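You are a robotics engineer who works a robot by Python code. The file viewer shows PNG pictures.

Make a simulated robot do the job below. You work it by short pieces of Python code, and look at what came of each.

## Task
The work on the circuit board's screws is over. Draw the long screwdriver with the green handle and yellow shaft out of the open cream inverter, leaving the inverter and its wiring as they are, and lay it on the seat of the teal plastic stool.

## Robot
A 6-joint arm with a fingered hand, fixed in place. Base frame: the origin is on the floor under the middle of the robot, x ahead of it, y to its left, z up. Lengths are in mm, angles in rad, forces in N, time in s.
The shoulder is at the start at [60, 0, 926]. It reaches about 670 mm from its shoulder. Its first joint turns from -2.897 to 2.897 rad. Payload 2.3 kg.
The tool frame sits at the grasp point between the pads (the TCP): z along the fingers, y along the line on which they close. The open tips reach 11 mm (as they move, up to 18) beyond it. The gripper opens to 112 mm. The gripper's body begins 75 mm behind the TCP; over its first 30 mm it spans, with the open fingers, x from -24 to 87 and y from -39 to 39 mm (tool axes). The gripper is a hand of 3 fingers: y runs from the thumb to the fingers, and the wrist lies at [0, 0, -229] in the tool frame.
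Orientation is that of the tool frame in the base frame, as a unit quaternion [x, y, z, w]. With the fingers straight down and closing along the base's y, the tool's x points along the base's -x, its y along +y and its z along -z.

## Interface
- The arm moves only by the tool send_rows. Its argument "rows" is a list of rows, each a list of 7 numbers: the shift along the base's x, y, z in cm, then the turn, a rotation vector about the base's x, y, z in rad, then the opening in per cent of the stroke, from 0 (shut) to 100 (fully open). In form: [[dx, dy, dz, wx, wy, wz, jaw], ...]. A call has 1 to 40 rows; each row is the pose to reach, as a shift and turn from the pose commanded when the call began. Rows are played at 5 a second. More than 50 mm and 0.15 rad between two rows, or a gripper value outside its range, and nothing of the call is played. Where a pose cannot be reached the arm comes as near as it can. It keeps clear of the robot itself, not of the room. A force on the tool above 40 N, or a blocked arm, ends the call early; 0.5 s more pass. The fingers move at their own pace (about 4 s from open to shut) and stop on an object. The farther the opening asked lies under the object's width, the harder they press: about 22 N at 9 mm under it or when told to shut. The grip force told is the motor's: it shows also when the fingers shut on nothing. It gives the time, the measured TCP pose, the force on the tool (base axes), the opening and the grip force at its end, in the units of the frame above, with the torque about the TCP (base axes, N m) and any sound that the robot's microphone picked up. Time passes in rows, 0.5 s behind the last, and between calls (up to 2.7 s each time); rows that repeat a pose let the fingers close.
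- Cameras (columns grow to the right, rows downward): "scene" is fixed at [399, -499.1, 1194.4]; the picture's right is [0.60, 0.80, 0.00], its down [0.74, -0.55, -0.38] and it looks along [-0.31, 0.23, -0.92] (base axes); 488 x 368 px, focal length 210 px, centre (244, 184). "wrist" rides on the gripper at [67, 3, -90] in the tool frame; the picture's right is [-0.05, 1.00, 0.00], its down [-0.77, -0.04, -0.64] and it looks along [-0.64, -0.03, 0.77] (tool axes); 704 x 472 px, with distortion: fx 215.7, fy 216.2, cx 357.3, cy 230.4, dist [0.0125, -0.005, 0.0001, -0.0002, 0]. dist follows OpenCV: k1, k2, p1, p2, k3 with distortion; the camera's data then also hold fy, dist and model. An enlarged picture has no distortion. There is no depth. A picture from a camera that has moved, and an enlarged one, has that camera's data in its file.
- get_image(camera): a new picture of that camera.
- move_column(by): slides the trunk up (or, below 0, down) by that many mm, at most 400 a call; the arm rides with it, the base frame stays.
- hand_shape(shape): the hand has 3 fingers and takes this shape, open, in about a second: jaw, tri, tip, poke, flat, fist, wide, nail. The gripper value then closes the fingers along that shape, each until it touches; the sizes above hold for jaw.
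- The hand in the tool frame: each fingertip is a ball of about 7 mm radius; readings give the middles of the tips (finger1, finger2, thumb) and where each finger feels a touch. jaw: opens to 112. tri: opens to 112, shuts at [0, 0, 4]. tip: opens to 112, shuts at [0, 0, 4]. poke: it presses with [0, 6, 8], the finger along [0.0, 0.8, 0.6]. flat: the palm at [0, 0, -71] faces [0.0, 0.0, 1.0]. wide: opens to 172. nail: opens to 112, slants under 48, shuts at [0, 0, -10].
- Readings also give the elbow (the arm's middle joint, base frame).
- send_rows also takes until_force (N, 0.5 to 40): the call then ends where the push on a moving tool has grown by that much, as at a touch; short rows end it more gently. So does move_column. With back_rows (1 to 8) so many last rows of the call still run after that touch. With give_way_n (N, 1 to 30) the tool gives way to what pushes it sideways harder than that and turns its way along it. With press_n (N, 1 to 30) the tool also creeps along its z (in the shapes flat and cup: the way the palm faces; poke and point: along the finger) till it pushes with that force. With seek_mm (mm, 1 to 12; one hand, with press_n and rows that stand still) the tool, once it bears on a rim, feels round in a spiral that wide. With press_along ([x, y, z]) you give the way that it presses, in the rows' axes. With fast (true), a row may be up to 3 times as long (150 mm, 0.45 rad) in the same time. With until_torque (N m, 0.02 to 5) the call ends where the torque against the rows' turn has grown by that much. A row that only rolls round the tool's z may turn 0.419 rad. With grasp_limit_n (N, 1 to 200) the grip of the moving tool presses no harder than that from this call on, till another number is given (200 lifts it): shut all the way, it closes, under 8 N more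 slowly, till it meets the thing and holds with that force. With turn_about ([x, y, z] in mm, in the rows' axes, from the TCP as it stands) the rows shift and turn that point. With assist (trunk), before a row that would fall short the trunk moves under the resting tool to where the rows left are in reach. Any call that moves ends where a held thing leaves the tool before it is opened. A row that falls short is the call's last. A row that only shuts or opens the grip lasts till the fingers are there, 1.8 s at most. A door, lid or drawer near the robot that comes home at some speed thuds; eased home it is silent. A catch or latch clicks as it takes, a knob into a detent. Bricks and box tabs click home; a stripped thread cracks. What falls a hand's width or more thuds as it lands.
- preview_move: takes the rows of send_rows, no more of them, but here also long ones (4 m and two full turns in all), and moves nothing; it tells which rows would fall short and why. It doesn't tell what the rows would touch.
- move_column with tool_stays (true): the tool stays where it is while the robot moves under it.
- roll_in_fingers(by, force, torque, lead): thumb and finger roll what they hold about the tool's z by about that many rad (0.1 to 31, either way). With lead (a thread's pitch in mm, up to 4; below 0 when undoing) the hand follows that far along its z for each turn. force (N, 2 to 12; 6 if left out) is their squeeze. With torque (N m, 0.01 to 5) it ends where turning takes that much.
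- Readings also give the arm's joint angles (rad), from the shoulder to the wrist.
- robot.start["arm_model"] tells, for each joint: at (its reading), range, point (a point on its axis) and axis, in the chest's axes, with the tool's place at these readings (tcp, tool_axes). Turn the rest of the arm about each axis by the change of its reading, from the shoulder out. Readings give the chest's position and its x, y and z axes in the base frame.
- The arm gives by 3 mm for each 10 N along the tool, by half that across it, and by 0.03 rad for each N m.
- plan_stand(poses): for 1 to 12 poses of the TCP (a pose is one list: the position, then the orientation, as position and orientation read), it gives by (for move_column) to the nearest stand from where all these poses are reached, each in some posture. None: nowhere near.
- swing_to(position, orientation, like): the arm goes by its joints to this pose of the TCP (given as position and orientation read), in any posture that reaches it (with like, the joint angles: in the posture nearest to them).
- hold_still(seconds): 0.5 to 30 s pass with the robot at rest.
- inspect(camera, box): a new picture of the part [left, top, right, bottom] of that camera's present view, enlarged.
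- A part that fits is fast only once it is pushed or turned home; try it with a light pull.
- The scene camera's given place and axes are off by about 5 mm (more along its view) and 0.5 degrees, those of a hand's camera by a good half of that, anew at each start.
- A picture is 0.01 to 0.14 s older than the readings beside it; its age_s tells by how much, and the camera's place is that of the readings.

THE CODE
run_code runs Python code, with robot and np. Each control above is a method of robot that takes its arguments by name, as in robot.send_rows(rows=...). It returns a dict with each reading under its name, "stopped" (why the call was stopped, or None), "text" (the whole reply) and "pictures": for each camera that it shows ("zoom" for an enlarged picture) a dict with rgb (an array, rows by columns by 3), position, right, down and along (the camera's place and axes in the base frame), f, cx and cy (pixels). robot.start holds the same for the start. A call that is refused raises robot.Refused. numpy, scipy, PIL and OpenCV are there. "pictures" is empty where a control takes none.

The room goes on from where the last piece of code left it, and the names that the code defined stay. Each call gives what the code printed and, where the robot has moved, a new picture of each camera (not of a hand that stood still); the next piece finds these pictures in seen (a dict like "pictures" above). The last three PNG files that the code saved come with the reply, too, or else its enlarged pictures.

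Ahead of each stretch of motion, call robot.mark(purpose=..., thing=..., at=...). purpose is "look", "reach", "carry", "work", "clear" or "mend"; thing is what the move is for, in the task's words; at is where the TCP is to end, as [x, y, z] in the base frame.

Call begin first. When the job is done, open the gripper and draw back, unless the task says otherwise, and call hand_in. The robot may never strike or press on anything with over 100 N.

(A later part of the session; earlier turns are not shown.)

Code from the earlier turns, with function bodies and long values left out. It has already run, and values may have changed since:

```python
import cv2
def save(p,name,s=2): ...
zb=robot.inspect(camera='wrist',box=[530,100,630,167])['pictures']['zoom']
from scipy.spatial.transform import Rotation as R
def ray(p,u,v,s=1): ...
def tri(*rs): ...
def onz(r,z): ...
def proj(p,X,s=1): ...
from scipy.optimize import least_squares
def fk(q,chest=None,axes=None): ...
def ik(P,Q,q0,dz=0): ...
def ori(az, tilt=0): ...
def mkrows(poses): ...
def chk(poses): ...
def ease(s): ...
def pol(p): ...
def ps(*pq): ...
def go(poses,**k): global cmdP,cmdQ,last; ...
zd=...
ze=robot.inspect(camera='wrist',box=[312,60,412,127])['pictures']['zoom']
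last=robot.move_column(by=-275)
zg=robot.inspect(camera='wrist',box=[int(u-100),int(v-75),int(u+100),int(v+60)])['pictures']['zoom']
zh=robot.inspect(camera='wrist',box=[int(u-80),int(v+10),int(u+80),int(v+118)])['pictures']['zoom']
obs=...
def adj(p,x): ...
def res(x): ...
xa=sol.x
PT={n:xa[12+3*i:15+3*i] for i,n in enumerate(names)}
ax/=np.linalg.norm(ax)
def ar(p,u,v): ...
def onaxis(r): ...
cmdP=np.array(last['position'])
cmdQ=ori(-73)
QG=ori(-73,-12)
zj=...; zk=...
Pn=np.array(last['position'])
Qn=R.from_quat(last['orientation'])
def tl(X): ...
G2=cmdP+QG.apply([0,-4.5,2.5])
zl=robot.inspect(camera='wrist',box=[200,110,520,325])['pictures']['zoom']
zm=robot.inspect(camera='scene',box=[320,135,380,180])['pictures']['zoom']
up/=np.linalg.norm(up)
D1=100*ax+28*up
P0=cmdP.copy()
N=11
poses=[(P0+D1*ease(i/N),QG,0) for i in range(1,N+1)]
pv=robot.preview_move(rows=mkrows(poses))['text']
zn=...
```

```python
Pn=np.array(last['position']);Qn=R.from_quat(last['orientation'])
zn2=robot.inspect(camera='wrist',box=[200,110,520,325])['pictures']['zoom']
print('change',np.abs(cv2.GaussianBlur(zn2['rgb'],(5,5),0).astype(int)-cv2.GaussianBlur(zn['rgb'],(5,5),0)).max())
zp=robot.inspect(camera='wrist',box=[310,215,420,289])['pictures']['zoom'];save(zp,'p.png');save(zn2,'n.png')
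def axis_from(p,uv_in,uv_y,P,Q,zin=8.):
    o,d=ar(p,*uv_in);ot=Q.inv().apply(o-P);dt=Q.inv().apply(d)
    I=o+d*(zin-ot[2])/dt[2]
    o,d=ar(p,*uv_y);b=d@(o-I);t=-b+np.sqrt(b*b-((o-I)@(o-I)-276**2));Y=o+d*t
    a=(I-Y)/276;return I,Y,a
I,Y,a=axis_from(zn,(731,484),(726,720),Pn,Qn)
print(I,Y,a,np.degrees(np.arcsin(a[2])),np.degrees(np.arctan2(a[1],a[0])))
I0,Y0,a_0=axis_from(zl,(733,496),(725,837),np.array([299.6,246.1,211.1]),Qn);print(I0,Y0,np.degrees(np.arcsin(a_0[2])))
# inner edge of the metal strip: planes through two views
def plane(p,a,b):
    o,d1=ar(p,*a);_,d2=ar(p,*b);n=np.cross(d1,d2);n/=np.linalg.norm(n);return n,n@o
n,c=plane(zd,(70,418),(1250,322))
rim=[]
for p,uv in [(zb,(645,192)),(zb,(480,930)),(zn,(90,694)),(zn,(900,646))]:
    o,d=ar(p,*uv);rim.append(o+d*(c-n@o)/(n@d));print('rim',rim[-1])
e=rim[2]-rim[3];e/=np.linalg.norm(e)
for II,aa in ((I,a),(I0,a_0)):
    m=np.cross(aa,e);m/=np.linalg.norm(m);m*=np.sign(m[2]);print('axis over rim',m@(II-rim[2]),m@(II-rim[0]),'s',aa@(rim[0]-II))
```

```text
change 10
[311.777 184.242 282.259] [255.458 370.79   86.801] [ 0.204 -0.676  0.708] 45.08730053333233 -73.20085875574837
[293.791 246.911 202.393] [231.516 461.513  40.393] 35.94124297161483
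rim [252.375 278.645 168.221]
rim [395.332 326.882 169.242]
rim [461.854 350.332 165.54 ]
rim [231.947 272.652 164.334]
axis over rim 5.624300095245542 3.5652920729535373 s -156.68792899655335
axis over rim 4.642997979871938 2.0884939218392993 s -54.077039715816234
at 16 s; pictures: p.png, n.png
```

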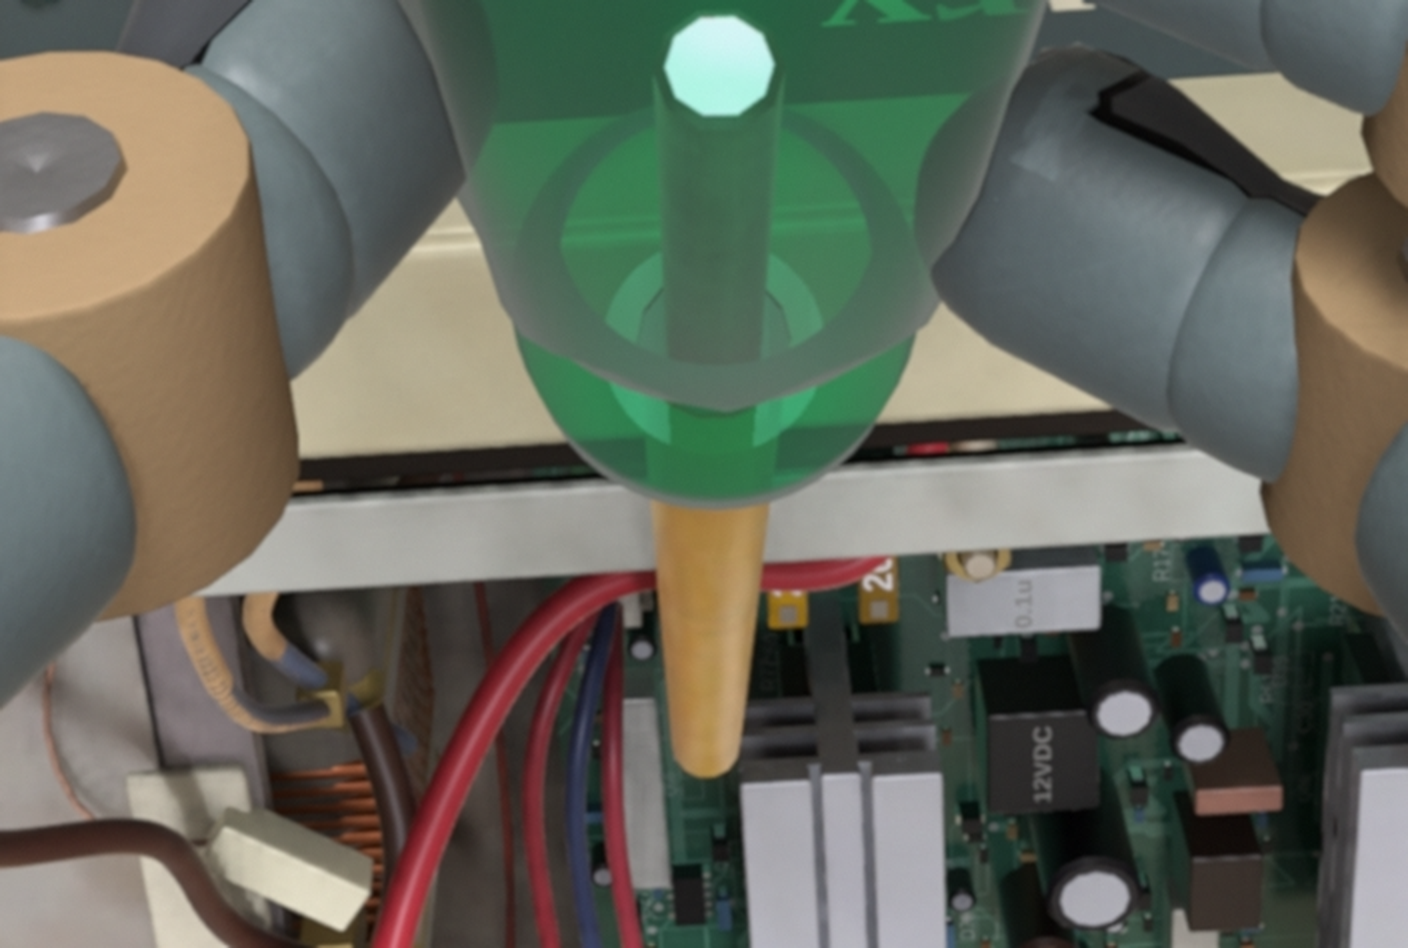

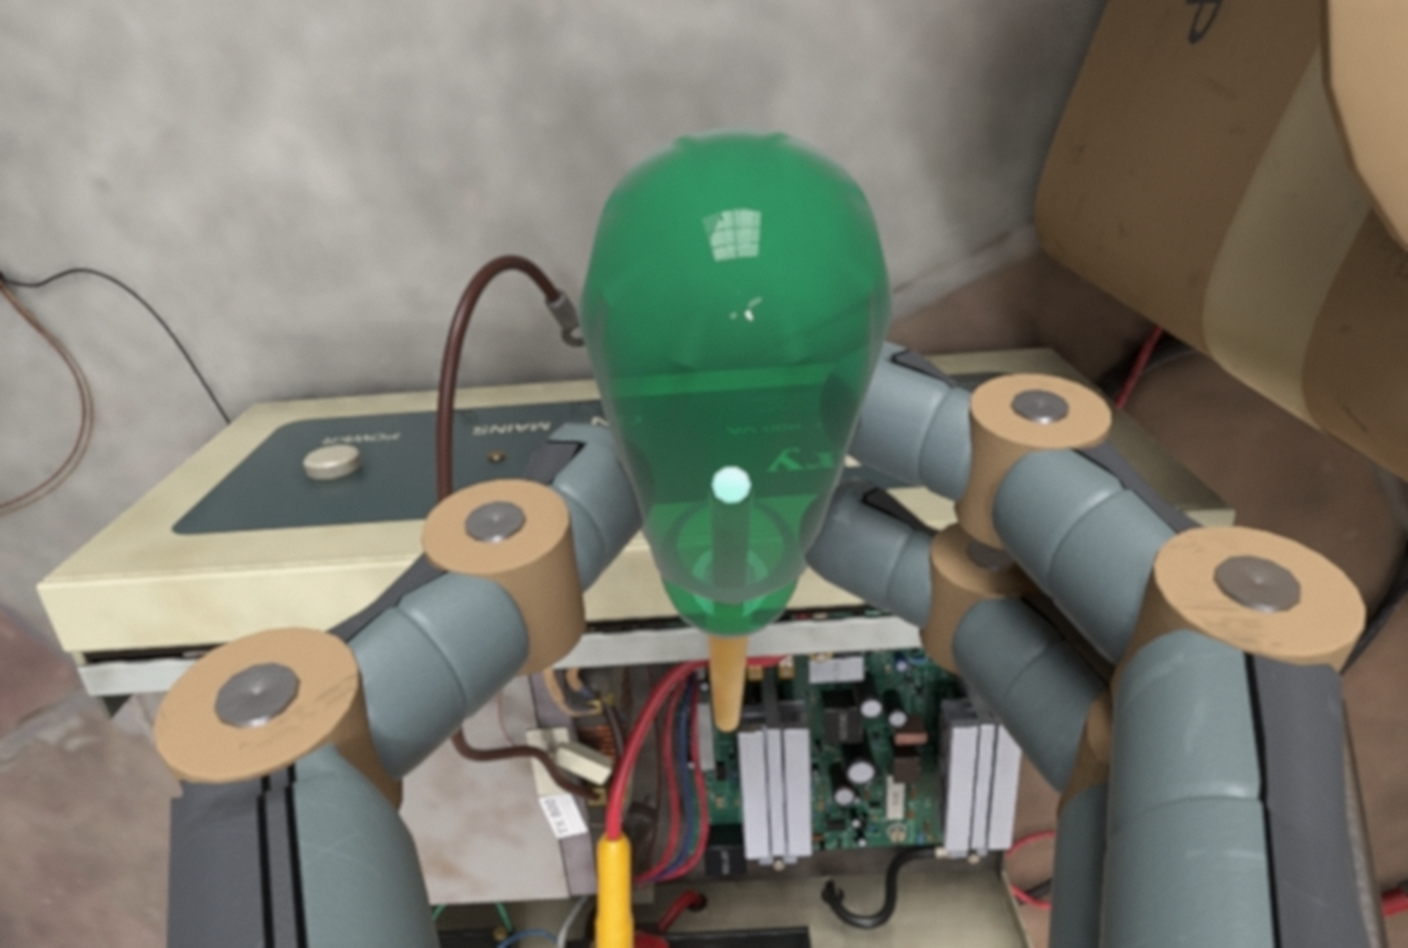

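```python
Wr,e_=tri(ar(zd,746,493),ar(zh,712,236),ar(zp,710,578));print('red wire under shaft',Wr,e_)
h=np.array([ax[0],ax[1],0]);h/=np.linalg.norm(h)
rimP=I-157*a-4.3*(np.array([0,0,1])-a[2]*a)/np.sqrt(1-a[2]**2);print('rim',rimP)
w2=np.array([(Wr-rimP)@h,Wr[2]-rimP[2]]);print('wire rel rim',w2)
piv=I+7*a;p2=np.array([(piv-rimP)@h,piv[2]-rimP[2]]);print(p2)
for dh in (0,15,30):
    out=[]
    for s in np.linspace(0,1,9):
        p=p2+np.array([dh*(1-(1-min(1,s*2.5))**2),160*s]);L=np.linalg.norm(p);th=np.arctan2(p[1],p[0])-np.arcsin(4.3/L)
        d=np.array([np.cos(th),np.sin(th)]);t=np.clip((p-w2)@d,0,300)
        out.append((round(np.degrees(th)),round(np.linalg.norm(p-t*d-w2))))
    print(dh,out)
```

```text
red wire under shaft [263.243 344.397  85.334] [1.6, 0.3, 1.4]
rim [280.62  287.443 168.039]
wire rel rim [-59.546 -82.705]
[112.743 119.178]
0 [(45, 21), (50, 13), (53, 6), (57, 13), (59, 31), (62, 48), (64, 66), (66, 84), (67, 102)]
15 [(45, 21), (48, 16), (51, 12), (53, 23), (56, 38), (59, 55), (61, 73), (63, 90), (65, 108)]
30 [(45, 21), (46, 19), (48, 20), (50, 33), (53, 47), (56, 63), (58, 80), (60, 97), (62, 115)]
at 16 s; pictures: none, as the robot has not moved
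```

```python
P0=cmdP.copy();P1=P0+75*a;P2=P0+h*35+[0,0,120];P3=P0+h*30+[0,0,225];N=20
def bez(s,*P):
    P=[np.array(p,float) for p in P]
    while len(P)>1: P=[(1-s)*p+s*q for p,q in zip(P,P[1:])]
    return P[0]
poses=[(bez(ease(i/N),P0,P1,P2,P3),QG,0) for i in range(1,N+1)]
out=[]
for P,_,_ in poses:
    p=p2+np.array([(P-P0)@h,(P-P0)[2]]);L=np.linalg.norm(p);th=np.arctan2(p[1],p[0])-np.arcsin(4.3/L)
    d=np.array([np.cos(th),np.sin(th)]);t=np.clip((p-w2)@d,0,300);out.append((round(L),round(np.degrees(th)),round(np.linalg.norm(p-t*d-w2))))
print(out)
pv=robot.preview_move(rows=mkrows(poses))['text'];print(pv,chk(poses))
if pv.startswith('every') and min(o[2] for o in out)>=17:
    robot.mark(purpose='work',thing='long screwdriver, drawn out of the inverter',at=[float(v) for v in P3])
    go(poses)
    zq=robot.inspect(camera='wrist',box=[200,110,520,325])['pictures']['zoom'];save(zq,'q.png')
    zr=robot.inspect(camera='scene',box=[310,115,430,205])['pictures']['zoom'];save(zr,'r.png')
```

```text
[(166, 45, 21), (170, 45, 20), (177, 45, 20), (186, 46, 19), (197, 46, 18), (208, 47, 19), (220, 49, 26), (233, 50, 36), (246, 52, 49), (260, 54, 62), (274, 56, 75), (288, 58, 90), (303, 60, 104), (317, 62, 119), (331, 63, 133), (344, 64, 145), (356, 65, 157), (365, 66, 165), (371, 67, 171), (373, 67, 173)]
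every row is in reach
fingertips at the last pose, as now bent (base frame): [[313.0, 139.0, 515.0], [309.0, 158.0, 511.0], [342.0, 159.0, 514.0]] (np.float64(17.583940756617302), 0.0)
t: 20.7
position: [327.6, 155.3, 516.1]
orientation: [0.798, -0.593, 0.085, 0.065]
ft_force: [0.3, 0.4, -1.5]
wrist_torque: [-0.06, -0.04, 0.01]
grip_width: 21.9
grasp_force: 21.8
shape: jaw
fingertips: [[9.0, 18.2, 3.5], [-9.9, 16.9, 4.5], [0.1, -16.3, 3.9]]
touch: [[9.0, 14.7, 2.1], [-9.7, 11.9, 4.9], [1.3, -11.4, 4.4]]
joint angles: [-0.661, 0.494, 0.0, 1.707, -0.559, 1.213, -2.985]
elbow: [167.7, 83.1, 842.2]
joints allow a turn about the tool's z of: [5.934, 0.0]
trunk travel left (down, up): [-6.0, 584.0]
chest position: [-1.7, 3.4, 652.6]
chest axes: [[1.0, 0.0001, 0.0024], [-0.0001, 1.0, -0.0044], [-0.0024, 0.0044, 1.0]]
at 21 s; pictures: scene, wrist, q.png, r.png
```

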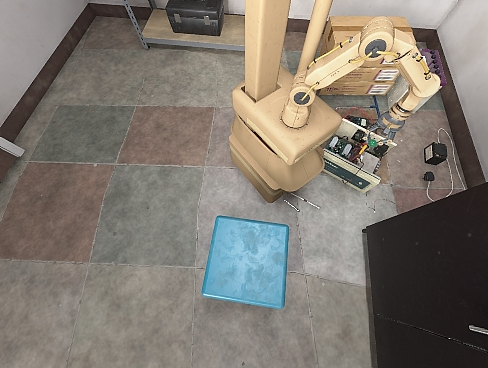

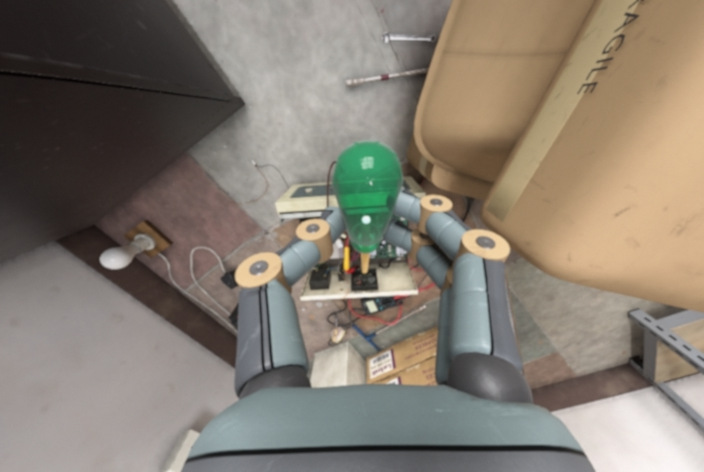

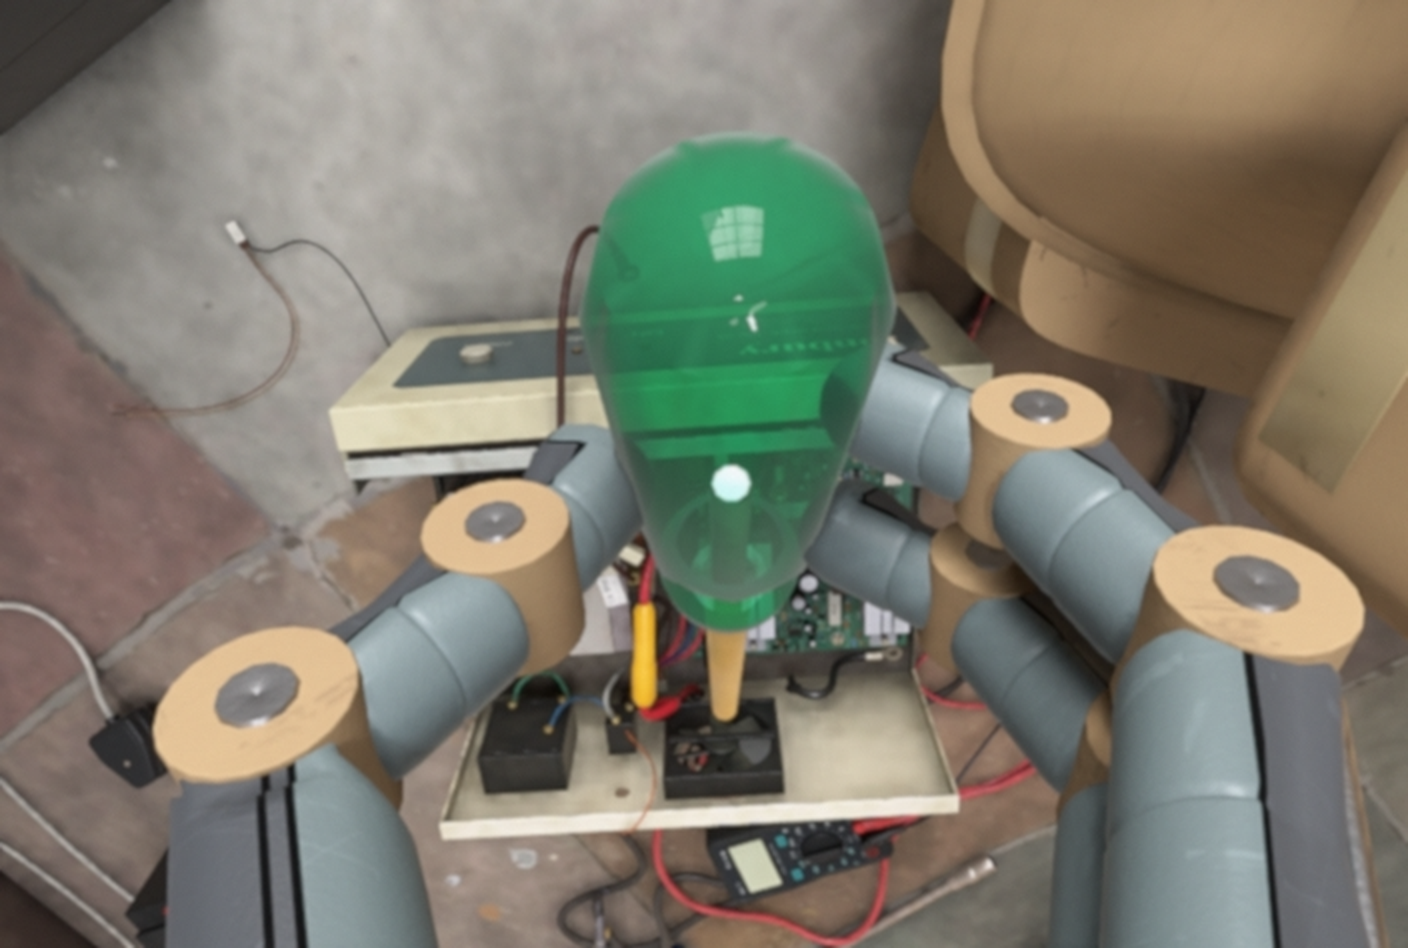

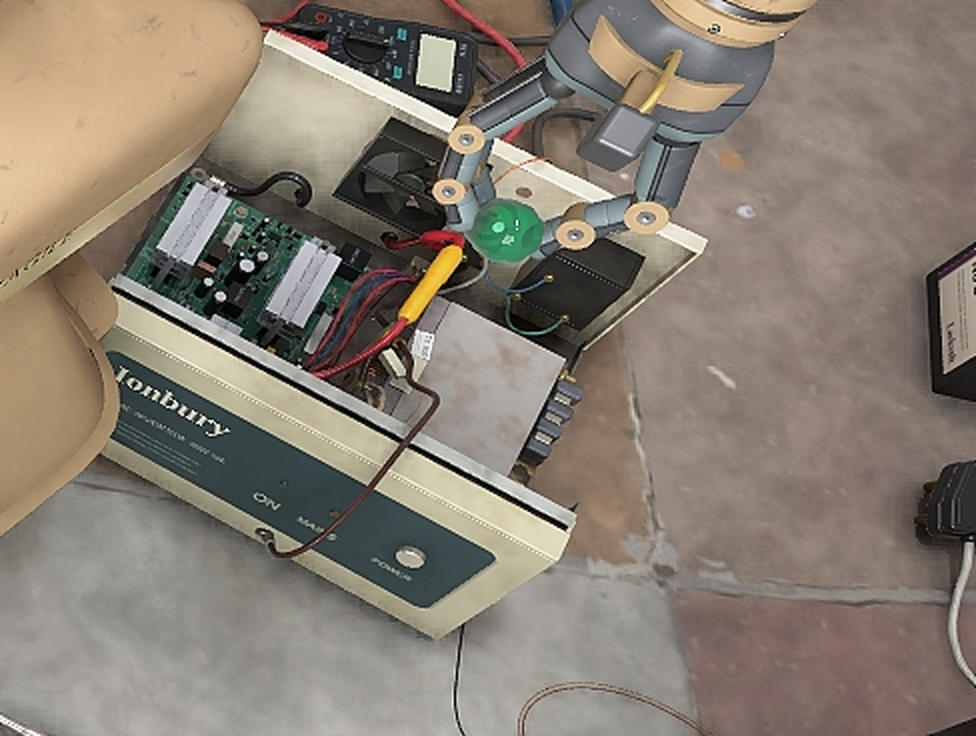

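```python
Pn=np.array(last['position']);Qn=R.from_quat(last['orientation'])
I,Y,a=axis_from(zq,(731,483),(725,710),Pn,Qn);print(I,Y,np.degrees(np.arcsin(a[2])))
W4=robot.get_image(camera='wrist')['pictures']['wrist']
print('cab corner',onz(ray(adj(W4,xa),244,103),0),onz(ray(adj(W4,xa),176,0),0),onz(ray(adj(W4,xa),120,195),0))
def mkrows(poses):
    rows=[];prev=np.zeros(3)
    for p,q,j in poses:
        v=(q*cmdQ.inv()).as_rotvec();n=np.linalg.norm(v)
        if n>1e-6:
            v2=v*(n-2*np.pi)/n
            if np.linalg.norm(v2-prev)<np.linalg.norm(v-prev): v=v2
        prev=v;rows.append(list(map(float,np.r_[(np.array(p)-cmdP)/10,v,j])))
    return rows
def trap(u,k=0.25):
    v=1/(1-k)
    return v*u*u/(2*k) if u<k else (1-v*(1-u)**2/(2*k) if u>1-k else v*(u-k/2))
UP=120
def carry(P0,dz=0,N=34):
    E=np.array([362,-345,675.+dz]);out=[]
    for i in range(1,N+1):
        s=trap(i/N)
        P=bez(s,P0,[375,10,665+dz],[365,-180,690+dz],E)
        out.append((P,ori(-73-197*s,-12+37*ease(s)),0))
    return out
q=last['joint angles']
for P,Q,j in carry(cmdP+[0,0,UP])[1::2]:
    q,e=ik(P,Q,q,-274+UP);tip=P+Q.apply([-300*np.cos(np.radians(34)),0,300*np.sin(np.radians(34))+4])
    print(P.round(),q,round(e,1),tip.round(),round((790-tip[0]-tip[1])/1.414))
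print(chk(carry(cmdP,-UP)),robot.preview_move(rows=mkrows(carry(cmdP,-UP)))['text'])
for P,t in (([366,-420,626],38),([366,-340,425],30),([366,-340,425],38)):
    print(ik(np.array(P),ori(90,t),q,-274+UP))
```

```text
[320.52  155.655 507.414] [265.685 339.568 309.058] 45.945591726651415
cab corner [621.944 144.321   0.   ] [763.112 -11.25    0.   ] [976.652 480.962   0.   ]
[329. 152. 637.] [-0.657  0.497  0.     1.695 -0.562  1.225 -2.967] 0.0 [275. 352. 417.] 115
[333. 140. 639.] [-0.613  0.49   0.     1.693 -0.559  1.245 -2.93 ] 0.0 [298. 345. 420.] 104
[339. 119. 643.] [-0.533  0.477  0.     1.692 -0.547  1.27  -2.874] 0.0 [336. 329. 426.] 88
[345.  89. 648.] [-0.409  0.453  0.     1.698 -0.517  1.29  -2.804] 0.0 [391. 300. 437.] 71
[352.  51. 655.] [-0.248  0.419  0.     1.715 -0.465  1.288 -2.723] 0.0 [456. 251. 453.] 59
[357.  13. 660.] [-0.079  0.381  0.     1.739 -0.401  1.26  -2.64 ] 0.0 [518. 186. 472.] 61
[361. -27. 665.] [ 0.088  0.344  0.     1.768 -0.331  1.208 -2.546] 0.0 [572. 104. 494.] 80
[363. -67. 670.] [ 0.243  0.313  0.     1.795 -0.263  1.135 -2.433] 0.0 [614.   6. 518.] 121
[ 364. -108.  674.] [ 0.378  0.292  0.     1.818 -0.206  1.045 -2.287] 0.0 [ 636. -104.  541.] 182
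[ 365. -149.  677.] [ 0.485  0.286  0.     1.827 -0.18   0.945 -2.095] 0.0 [ 637. -220.  565.] 264
[ 365. -190.  679.] [ 0.56   0.304  0.     1.811 -0.208  0.853 -1.84 ] 0.0 [ 614. -334.  586.] 361
[ 364. -230.  679.] [ 0.606  0.354  0.     1.753 -0.31   0.802 -1.526] 0.0 [ 569. -439.  604.] 467
[ 364. -271.  679.] [ 0.634  0.443  0.     1.632 -0.465  0.833 -1.203] 0.0 [ 507. -529.  617.] 574
[ 363. -303.  678.] [ 0.654  0.555  0.     1.463 -0.591  0.938 -0.99 ] 0.0 [ 447. -589.  624.] 659
[ 362. -327.  676.] [ 0.67   0.661  0.     1.288 -0.667  1.063 -0.891] 0.0 [ 400. -622.  625.] 716
[ 362. -340.  675.] [ 0.681  0.74   0.     1.151 -0.709  1.162 -0.858] 0.0 [ 372. -638.  625.] 747
[ 362. -345.  675.] [ 0.685  0.77   0.     1.099 -0.723  1.2   -0.852] 0.0 [ 362. -643.  624.] 757
(np.float64(20.50896490595841), 0.14005510557827958) every row is in reach
fingertips at the last pose, as now bent (base frame): [[379.0, -339.0, 548.0], [377.0, -357.0, 556.0], [345.0, -348.0, 553.0]]
(array([ 0.736,  1.016,  0.   ,  0.986, -0.94 ,  0.918, -0.565]), np.float64(3.9598355917951555e-13))
(array([ 0.632,  1.428,  0.   ,  1.075, -1.118,  0.593,  0.045]), np.float64(2.319332427631955e-13))
(array([ 0.574,  1.447,  0.   ,  1.151, -1.508,  0.648,  0.447]), np.float64(8.704224415732985e-13))
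at 21 s; pictures: scene, wrist
```

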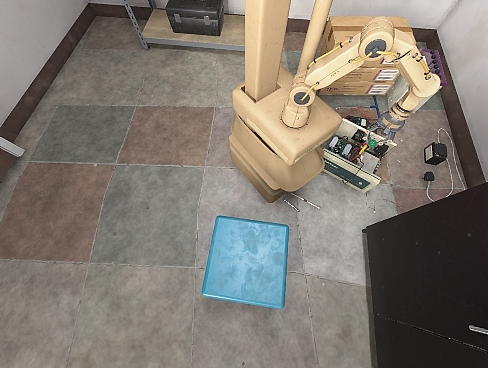

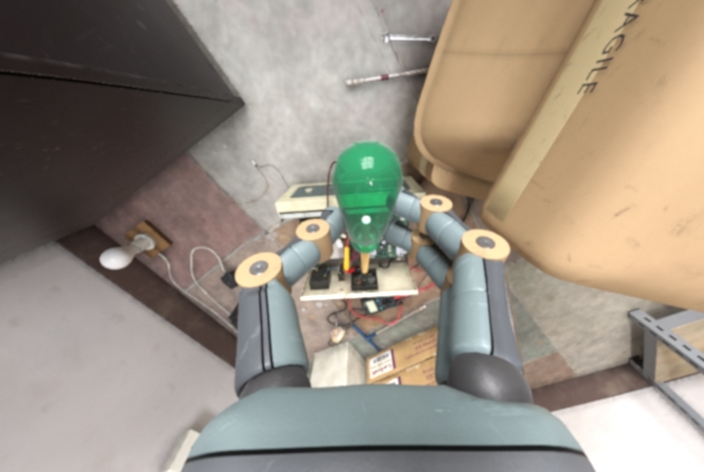

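```python
def carry(P0,dz=0,N=34):
    E=np.array([364,-342,672.+dz]);out=[]
    for i in range(1,N+1):
        s=trap(i/N)
        P=bez(s,P0,[345,-30,665+dz],[330,-210,690+dz],E)
        out.append((P,ori(-73-197*s,-12+37*ease(s)),0))
    return out
for P,Q,j in carry(cmdP+[0,0,UP])[9:22:2]:
    tip=P+Q.apply([-300*np.cos(np.radians(34)),0,300*np.sin(np.radians(34))+4]);print(tip.round(),round(np.hypot(tip[0]-622,tip[1]-144)),round((760-tip[0]-tip[1])/1.414))
pv=robot.preview_move(rows=mkrows(carry(cmdP,-UP)))['text'];print(pv)
if pv.startswith('every'):
    robot.mark(purpose='carry',thing='long screwdriver, to the seat of the teal stool',at=[366,-338,426])
    last=robot.move_column(by=UP);print(last['text'])
    cmdP=np.array(last['position'])
    poses=carry(cmdP)
    pv=robot.preview_move(rows=mkrows(poses))['text'];print(pv,chk(poses))
    if pv.startswith('every') and last['stopped'] is None and last['grip_width']>18:
        go(poses)
        zt1=robot.inspect(camera='wrist',box=[200,80,520,295])['pictures']['zoom'];save(zt1,'t.png')
        zu=robot.inspect(camera='scene',box=[180,195,350,323])['pictures']['zoom'];save(zu,'u.png')
```

```text
[439. 231. 453.] 203 63
[498. 163. 472.] 125 70
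[550.  78. 494.] 97 93
[590. -20. 517.] 167 135
[ 612. -129.  541.] 274 196
[ 614. -243.  564.] 387 275
[ 593. -354.  585.] 499 368
every row is in reach
fingertips at the last pose, as now bent (base frame): [[381.0, -336.0, 545.0], [379.0, -354.0, 553.0], [347.0, -345.0, 550.0]]
t: 22.8
position: [327.8, 153.8, 636.8]
orientation: [0.799, -0.592, 0.086, 0.065]
ft_force: [0.1, 0.5, -0.6]
wrist_torque: [-0.08, 0.01, -0.02]
grip_width: 21.9
grasp_force: 22.2
shape: jaw
fingertips: [[9.0, 18.2, 3.5], [-9.9, 16.9, 4.5], [0.1, -16.3, 3.9]]
touch: [[8.6, 13.4, 1.9], [-9.4, 11.8, 5.2], [1.6, -12.8, 4.0]]
joint angles: [-0.656, 0.49, 0.0, 1.705, -0.56, 1.218, -2.993]
elbow: [166.5, 83.0, 959.2]
trunk travel left (down, up): [-126.0, 464.0]
chest position: [-2.0, 3.8, 770.2]
chest axes: [[1.0, 0.0001, 0.0024], [-0.0001, 1.0, -0.0045], [-0.0024, 0.0045, 1.0]]
every row is in reach
fingertips at the last pose, as now bent (base frame): [[381.0, -334.0, 664.0], [379.0, -352.0, 672.0], [347.0, -343.0, 669.0]] (np.float64(21.441974034901424), 0.14005510557827958)
t: 29.7
position: [363.0, -340.0, 672.6]
orientation: [0.689, 0.692, -0.151, 0.154]
ft_force: [0.5, -0.4, -0.2]
wrist_torque: [-0.02, -0.01, 0.02]
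grip_width: 18.2
grasp_force: 21.6
shape: jaw
fingertips: [[9.0, 18.2, 3.5], [-9.3, 9.1, 1.3], [0.1, -13.8, 3.0]]
touch: [[7.9, 14.9, 4.1], [-5.5, 7.2, 7.9], [2.4, -9.4, 3.3]]
joint angles: [0.684, 0.775, 0.0, 1.105, -0.717, 1.189, -0.846]
elbow: [204.1, -116.0, 914.9]
joints allow a turn about the tool's z of: [3.84, -2.094]
trunk travel left (down, up): [-126.0, 464.0]
chest position: [-1.8, 2.9, 770.1]
chest axes: [[1.0, 0.0002, 0.0024], [-0.0001, 1.0, -0.0031], [-0.0024, 0.0031, 1.0]]
at 30 s; pictures: scene, wrist, t.png, u.png
```

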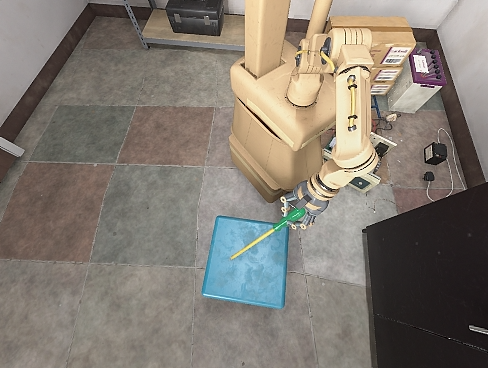

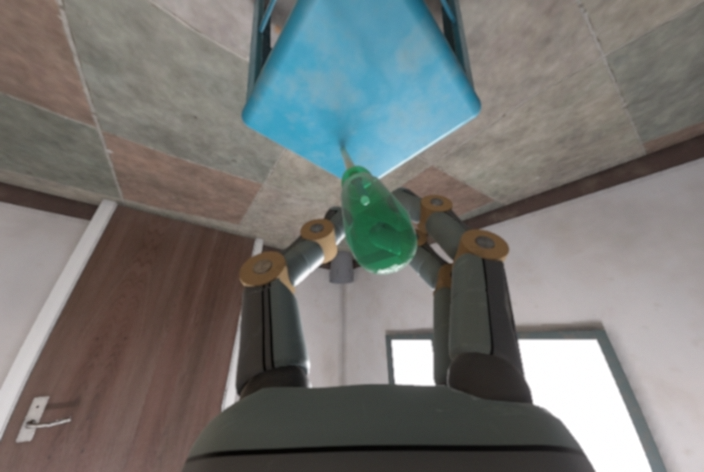

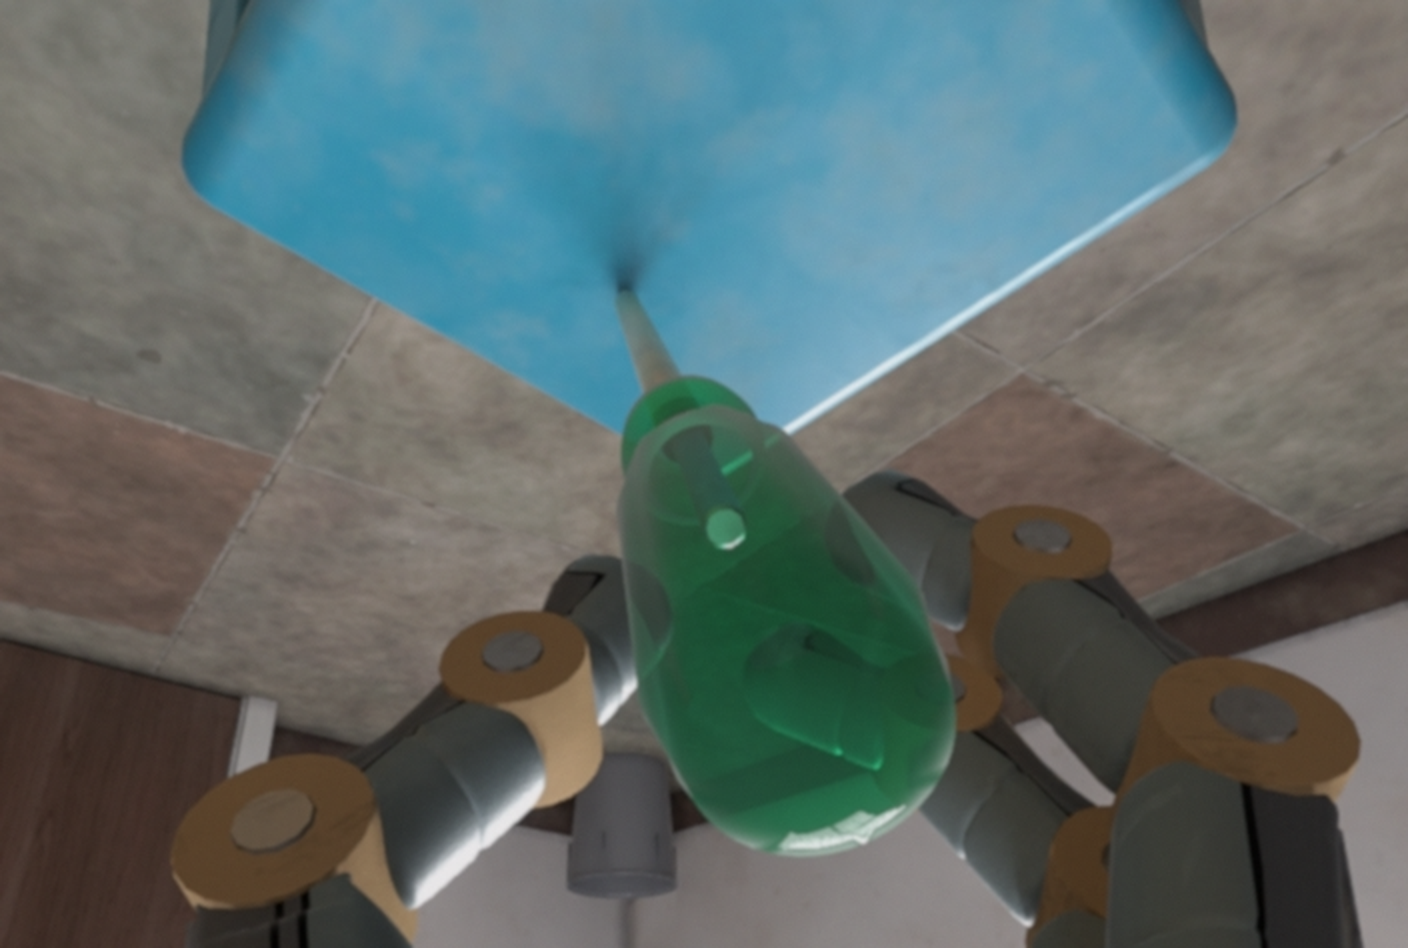

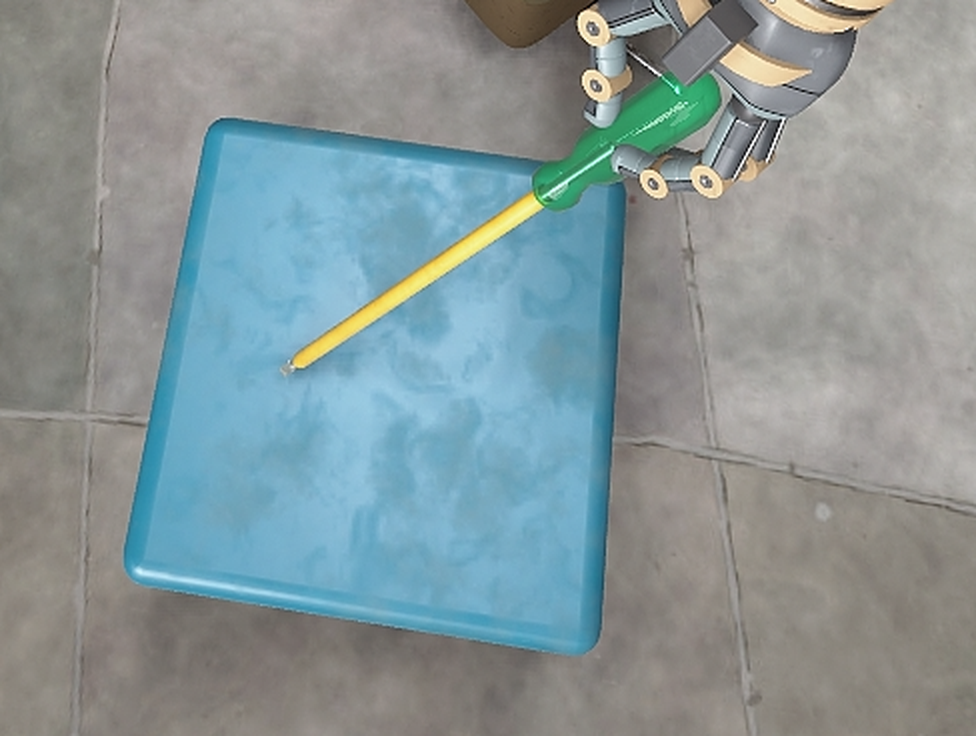

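```python
Pn=np.array(last['position']);Qn=R.from_quat(last['orientation'])
W5=robot.get_image(camera='wrist')['pictures']['wrist']
zv=robot.inspect(camera='scene',box=[265,183,335,236])['pictures']['zoom'];save(zv,'v.png')
zw=robot.inspect(camera='scene',box=[212,243,252,273])['pictures']['zoom'];save(zw,'w.png')
zx=robot.inspect(camera='wrist',box=[230,20,500,201])['pictures']['zoom'];save(zx,'x.png')
for n,a_,b_ in [('tip',(623,286),(284,372)),('yend',(627,296),(298,362)),('hfront',(676,415),(541,195)),('f1 k1',(1041,535),(654,183)),('f1 k2',(1253,713),(707,181)),('th k1',(511,651),(597,85)),('th k2',(272,821),(593,27)),('A',(190,165),(217,125)),('C',(1230,125),(592,646))]:
    X,e=tri(ar(zt1,*a_),ar(zu,*b_));print(n,X,tl(X),e);PT['n_'+n]=X
a2=PT['n_hfront']-PT['n_yend'];print(np.linalg.norm(a2));a2/=np.linalg.norm(a2);print(a2,np.degrees(np.arcsin(a2[2])),np.degrees(np.arctan2(a2[1],a2[0])),Qn.inv().apply(a2))
print([onz(ar(zu,*uv),408).round() for uv in [(220,137),(607,180),(582,625),(152,562),(284,372)]])
```

```text
tip [ 334.465 -524.019  419.6  ] [-60.252 -30.282 306.821] [1.8, 1.8]
yend [ 336.738 -513.63   436.286] [-57.864 -27.903 287.323] [2.3, 2.3]
hfront [ 359.839 -373.798  613.784] [-5.872 -3.522 67.563] [2.5, 2.5]
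f1 k1 [ 396.273 -338.573  665.16 ] [ 4.32  33.256  6.315] [10.5, 10.5]
f1 k2 [ 408.208 -327.287  692.43 ] [  3.033  45.336 -23.111] [10.0, 10.0]
th k1 [ 341.76  -337.577  677.739] [  0.102 -21.211  -5.789] [2.3, 2.3]
th k2 [ 322.485 -329.032  699.681] [ -1.328 -40.371 -29.386] [1.1, 1.1]
A [ 180.195 -471.017  406.501] [  -6.167 -184.323  295.599] [1.5, 1.5]
C [ 555.83  -469.076  413.65 ] [ -8.629 191.338 290.198] [1.4, 1.4]
227.13896084137482
[0.102 0.616 0.781] 51.393714454859776 80.6189709214908 [ 0.229  0.107 -0.968]
[array([ 187., -473.,  408.]), array([ 362., -288.,  408.]), array([ 544., -467.,  408.]), array([ 370., -646.,  408.]), array([ 332., -524.,  408.])]
at 30 s; pictures: v.png, w.png, x.png
```

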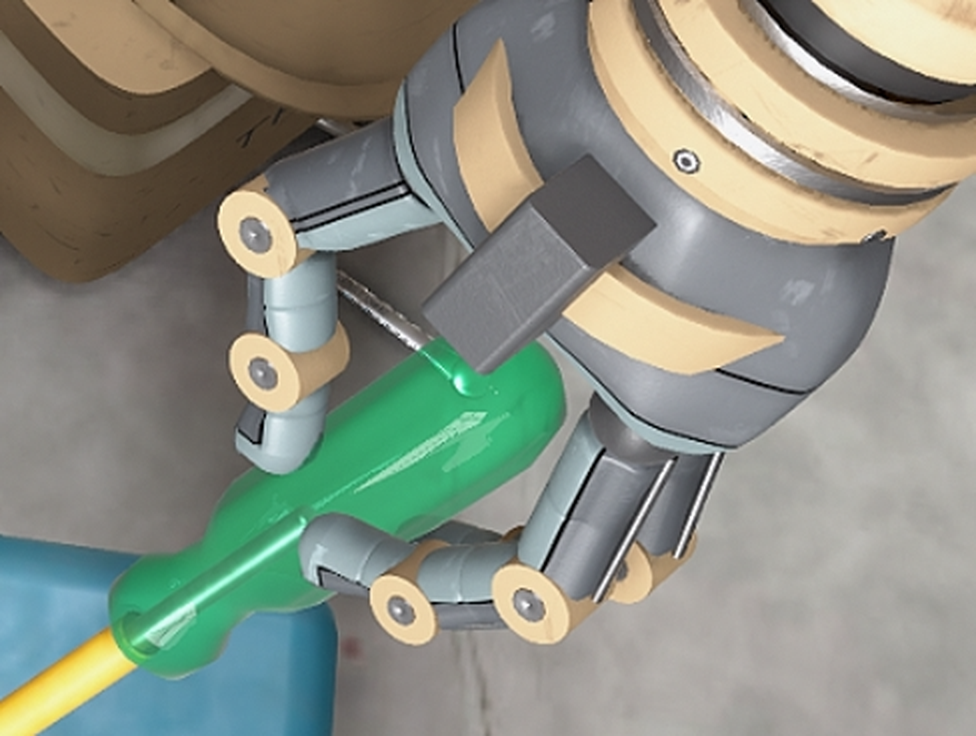

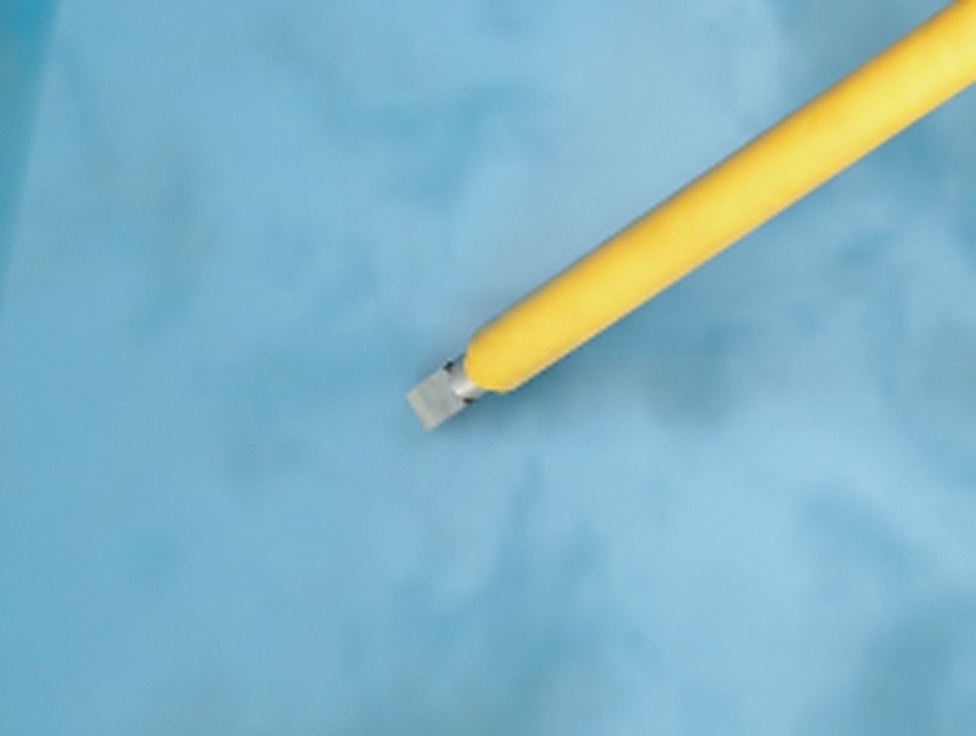

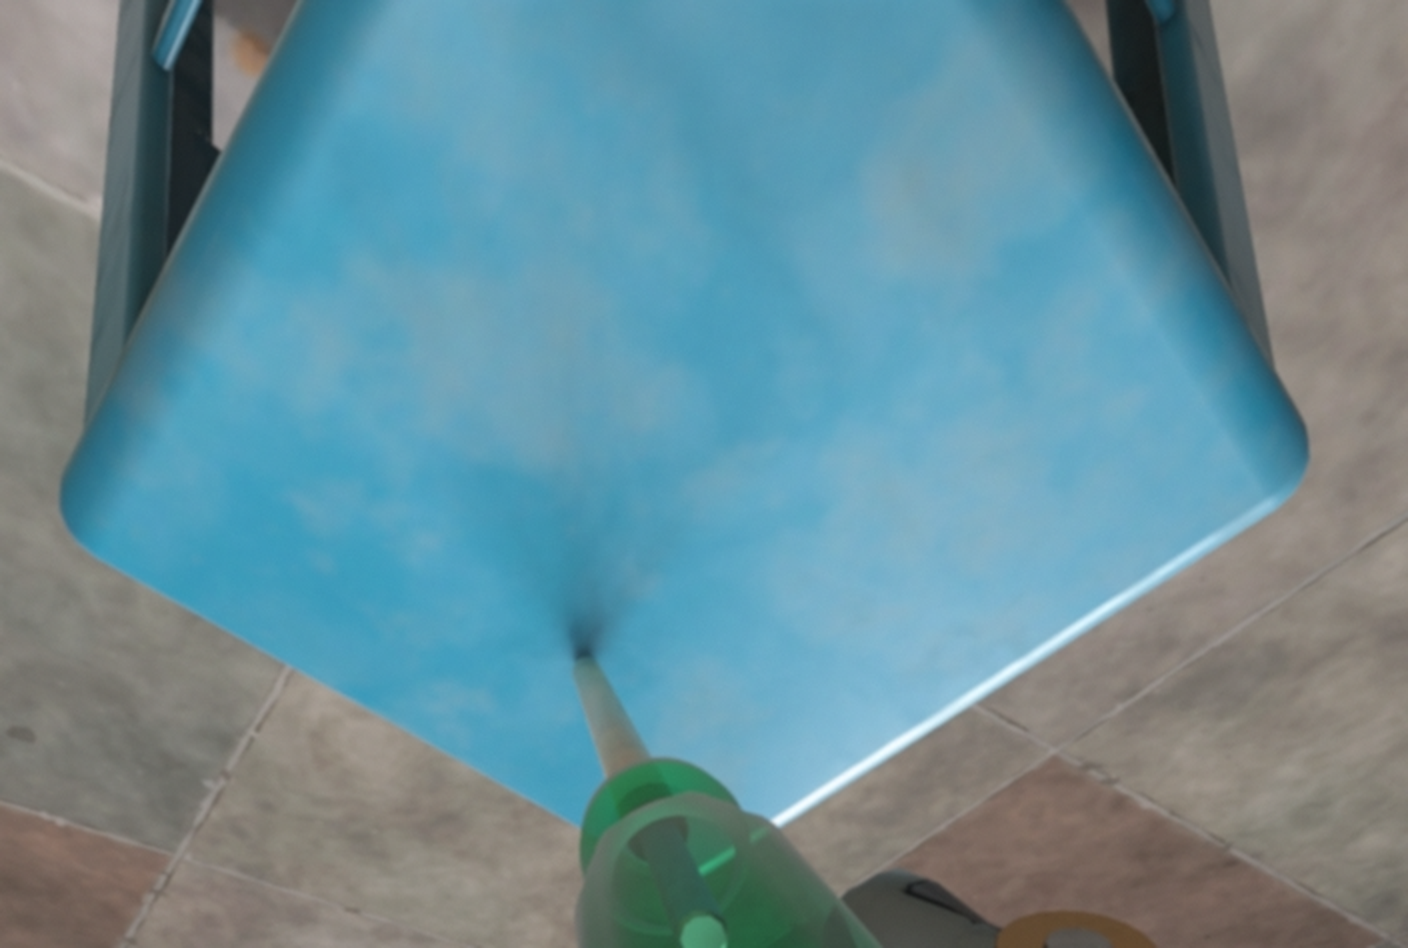

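```python
# refine camera offsets with the fingertips and the new views
obs2=dict(obs)
for k in 'ABCD': obs2.pop(k)
obs2.update({'tip2':[(zw,418,413),(zx,582,656)],'in2':[(zv,300,526),(zt1,726,527)],'k1':[(zv,399,608),(zt1,1041,535)],'k2':[(zv,528,604),(zt1,1253,713)],'t1':[(zv,262,372),(zt1,511,651)],'t2':[(zv,255,233),(zt1,272,821)]})
for n in ['tip2','in2','k1','k2','t1','t2']:
    X,e=tri(*[ar(*o) for o in obs2[n]]);print(n,X,tl(X),e)
for t in last['fingertips']: print(proj(adj(zv,xa),Pn+Qn.apply(t),2))
tip0=tri(*[ar(*o) for o in obs2['tip2']])[0]
g_t=np.array([6.,2.2,3.5]);g0=Pn+Qn.apply(g_t)
# tip along the scene ray at the known length
o,d=ar(zw,418,413)
for z in (410,415,420,425,430): X=onz((o,d),z);print(z,X,np.linalg.norm(X-g0))
o,d=ar(zt1,726,527);A_=np.c_[a2,-d];s=np.linalg.lstsq(A_,o-g0,rcond=None)[0];print('inner along axis from grip',s[0])
o,d=ar(zv,300,526);A_=np.c_[a2,-d];s=np.linalg.lstsq(A_,o-g0,rcond=None)[0];print('inner along axis from grip',s[0])
```

```text
tip2 [ 334.478 -525.148  420.699] [-61.739 -30.271 306.3  ] [1.8, 1.8]
in2 [ 366.639 -344.876  657.063] [ 2.109  3.564 16.163] [3.0, 3.0]
k1 [ 396.198 -339.067  664.892] [ 3.986 33.177  6.766] [10.8, 10.8]
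k2 [ 408.269 -327.756  692.257] [  2.68   45.394 -22.757] [10.2, 10.2]
t1 [ 341.644 -338.156  677.448] [ -0.3   -21.33   -5.282] [2.3, 2.3]
t2 [ 322.63  -329.313  699.556] [ -1.53  -40.228 -29.153] [0.8, 0.8]
[421.703 553.526]
[333.475 554.479]
[275.803 436.274]
410 [ 331.815 -525.457  410.   ] 320.93737644308055
415 [ 332.224 -525.297  415.   ] 316.81097302548847
420 [ 332.632 -525.138  420.   ] 312.710681832313
425 [ 333.041 -524.978  425.   ] 308.63754357852747
430 [ 333.45  -524.818  430.   ] 304.5926475669249
inner along axis from grip -5.283241522377798
inner along axis from grip -14.070858403348874
at 30 s; pictures: none, as the robot has not moved
```

```python
tip0=np.array([333.3,-525.1,421.5]);L=np.linalg.norm(g0-tip0);d0=(g0-tip0)/L;a_t=Qn.inv().apply(d0)
th0=np.degrees(np.arcsin(d0[2]));ph0=np.degrees(np.arctan2(d0[1],d0[0]));print(L,a_t,th0,ph0)
off=cmdP-Pn
def pose_for(tip,th,ph,back=0):
    d=np.array([np.cos(np.radians(th))*np.cos(np.radians(ph)),np.cos(np.radians(th))*np.sin(np.radians(ph)),np.sin(np.radians(th))])
    x=least_squares(lambda x:ori(*x).apply(a_t)-d,[ph+7,77-th]).x
    Q=ori(x[0],x[1]-back);return np.array(tip)+L*d-Q.apply(g_t),Q,x
def stage1(N=24):
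    out=[];info=[]
    for i in range(1,N+1):
        s=trap(i/N,0.3);th=th0+(10-th0)*s
        tip=np.array([tip0[0]+(364-tip0[0])*ease(min(1,s/0.6)),tip0[1]+(-610-tip0[1])*(max(0,s-0.22)/0.78)**1.5,tip0[2]])
        P,Q,x=pose_for(tip,th,ph0+(90-ph0)*ease(min(1,s/0.6)),2*s)
        out.append((P+off*(1-s),Q,0));info.append((tip.round(),round(th),x.round(1)))
    return out,info
poses,info=stage1();q=last['joint angles']
Pf,Qf,xf=pose_for([366,-632,421.5],2.3,90,2);print(Pf,xf)
for (P,Q,j),inf in list(zip(poses,info))[1::2]+[((Pf,Qf,0),None)]:
    q,e=ik(P,Q,q,-156);print(P.round(),q,round(e,1),inf)
print(chk(poses),robot.preview_move(rows=mkrows(poses+[(Pf,Qf,0),(Pf-[0,0,15],Qf,0)]))['text'])
for t in ([87,0,-75],[87,0,-105],[50,0,-75],[24,0,-71],[19,35,3],[21,45,-18],[16,18,5]): print(t,(Pf+Qf.apply(t)).round())
```

```text
311.4358463580382 [ 0.218  0.108 -0.97 ] 51.997270178322864 80.42416287542437
[ 363.641 -319.47   440.76 ] [96.207 74.994]
[ 364. -339.  670.] [ 0.666  0.753  0.     1.149 -0.732  1.162 -0.806] 0.0 (array([ 333., -525.,  422.]), 51, array([90.4, 25.6]))
[ 366. -330.  663.] [ 0.63   0.721  0.     1.26  -0.777  1.077 -0.675] 0.0 (array([ 334., -525.,  422.]), 49, array([90.3, 27.7]))
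[ 367. -315.  650.] [ 0.571  0.683  0.     1.425 -0.879  0.955 -0.453] 0.0 (array([ 338., -525.,  422.]), 46, array([90.8, 31.2]))
[ 368. -297.  632.] [ 0.495  0.66   0.     1.618 -1.081  0.83  -0.127] 0.0 (array([ 346., -526.,  422.]), 41, array([92.5, 36. ]))
[ 366. -285.  611.] [ 0.435  0.681  0.     1.77  -1.368  0.761  0.239] 0.0 (array([ 355., -533.,  422.]), 36, array([94.8, 41.1]))
[ 364. -279.  588.] [ 0.391  0.747  0.     1.87  -1.684  0.78   0.587] 0.0 (array([ 362., -543.,  422.]), 31, array([96.5, 46.1]))
[ 362. -278.  565.] [ 0.354  0.862  0.     1.893 -1.921  0.879  0.828] 0.0 (array([ 364., -556.,  422.]), 26, array([96.9, 51.1]))
[ 362. -282.  540.] [ 0.328  1.009  0.     1.851 -2.075  1.004  0.966] 0.0 (array([ 364., -571.,  422.]), 21, array([96.6, 56.2]))
[ 362. -289.  516.] [ 0.319  1.165  0.     1.766 -2.182  1.122  1.033] 0.0 (array([ 364., -587.,  422.]), 16, array([96.5, 61. ]))
[ 362. -296.  497.] [ 0.322  1.288  0.     1.674 -2.243  1.203  1.05 ] 0.0 (array([ 364., -599.,  422.]), 13, array([96.4, 64.5]))
[ 362. -301.  486.] [ 0.328  1.365  0.     1.606 -2.275  1.248  1.048] 0.0 (array([ 364., -607.,  422.]), 11, array([96.3, 66.5]))
[ 362. -303.  482.] [ 0.33   1.391  0.     1.581 -2.285  1.262  1.046] 0.0 (array([ 364., -610.,  422.]), 10, array([96.3, 67.2]))
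[ 364. -319.  441.] [ 0.347  1.718  0.     1.196 -2.351  1.397  0.954] 0.0 None
(np.float64(13.316176747010015), 0.046345552819030085) every row is in reach
fingertips at the last pose, as now bent (base frame): [[381.0, -318.0, 415.0], [372.0, -322.0, 435.0], [349.0, -323.0, 425.0]]
[87, 0, -75] [ 353. -223.  379.]
[87, 0, -105] [ 350. -194.  388.]
[50, 0, -75] [ 354. -234.  415.]
[24, 0, -71] [ 356. -245.  439.]
[19, 35, 3] [ 398. -313.  422.]
[21, 45, -18] [ 406. -291.  426.]
[16, 18, 5] [ 382. -318.  424.]
at 30 s; pictures: scene, wrist
```

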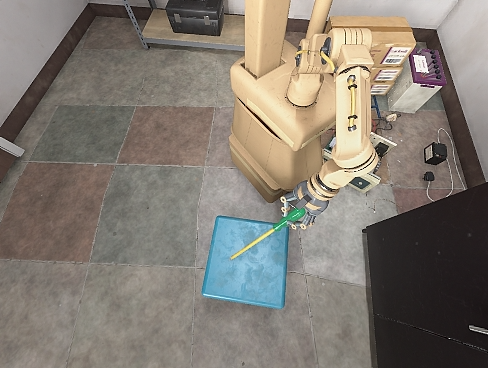

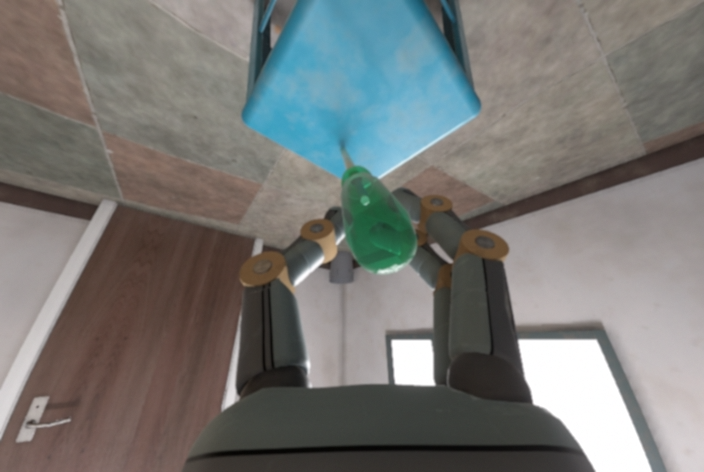

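```python
robot.mark(purpose='carry',thing='long screwdriver, laid on the seat of the teal stool',at=[float(v) for v in Pf])
poses,info=stage1(22)
go(poses)
zy=robot.inspect(camera='wrist',box=[200,80,520,295])['pictures']['zoom'];save(zy,'y.png')
zz=robot.inspect(camera='scene',box=[180,195,350,323])['pictures']['zoom'];save(zz,'z.png')
```

```text
t: 34.5
position: [361.6, -301.8, 483.0]
orientation: [0.561, 0.629, -0.357, 0.403]
ft_force: [-0.1, 0.3, -0.2]
wrist_torque: [-0.08, 0.02, -0.01]
grip_width: 16.7
grasp_force: 15.4
shape: jaw
fingertips: [[9.8, 19.4, 3.6], [-9.9, 8.7, 3.0], [0.1, -13.8, 3.0]]
touch: [[8.4, 14.6, 4.5], [-6.3, 8.0, 8.9], [2.7, -8.9, 4.2]]
joint angles: [0.34, 1.395, 0.0, 1.585, -2.302, 1.253, 1.058]
elbow: [277.1, -76.4, 779.4]
joints allow a turn about the tool's z of: [1.92, -4.014]
trunk travel left (down, up): [-126.0, 464.0]
chest position: [-1.6, 3.1, 770.1]
chest axes: [[1.0, 0.0001, 0.0022], [-0.0001, 1.0, -0.0034], [-0.0022, 0.0034, 1.0]]
at 35 s; pictures: scene, wrist, y.png, z.png
```

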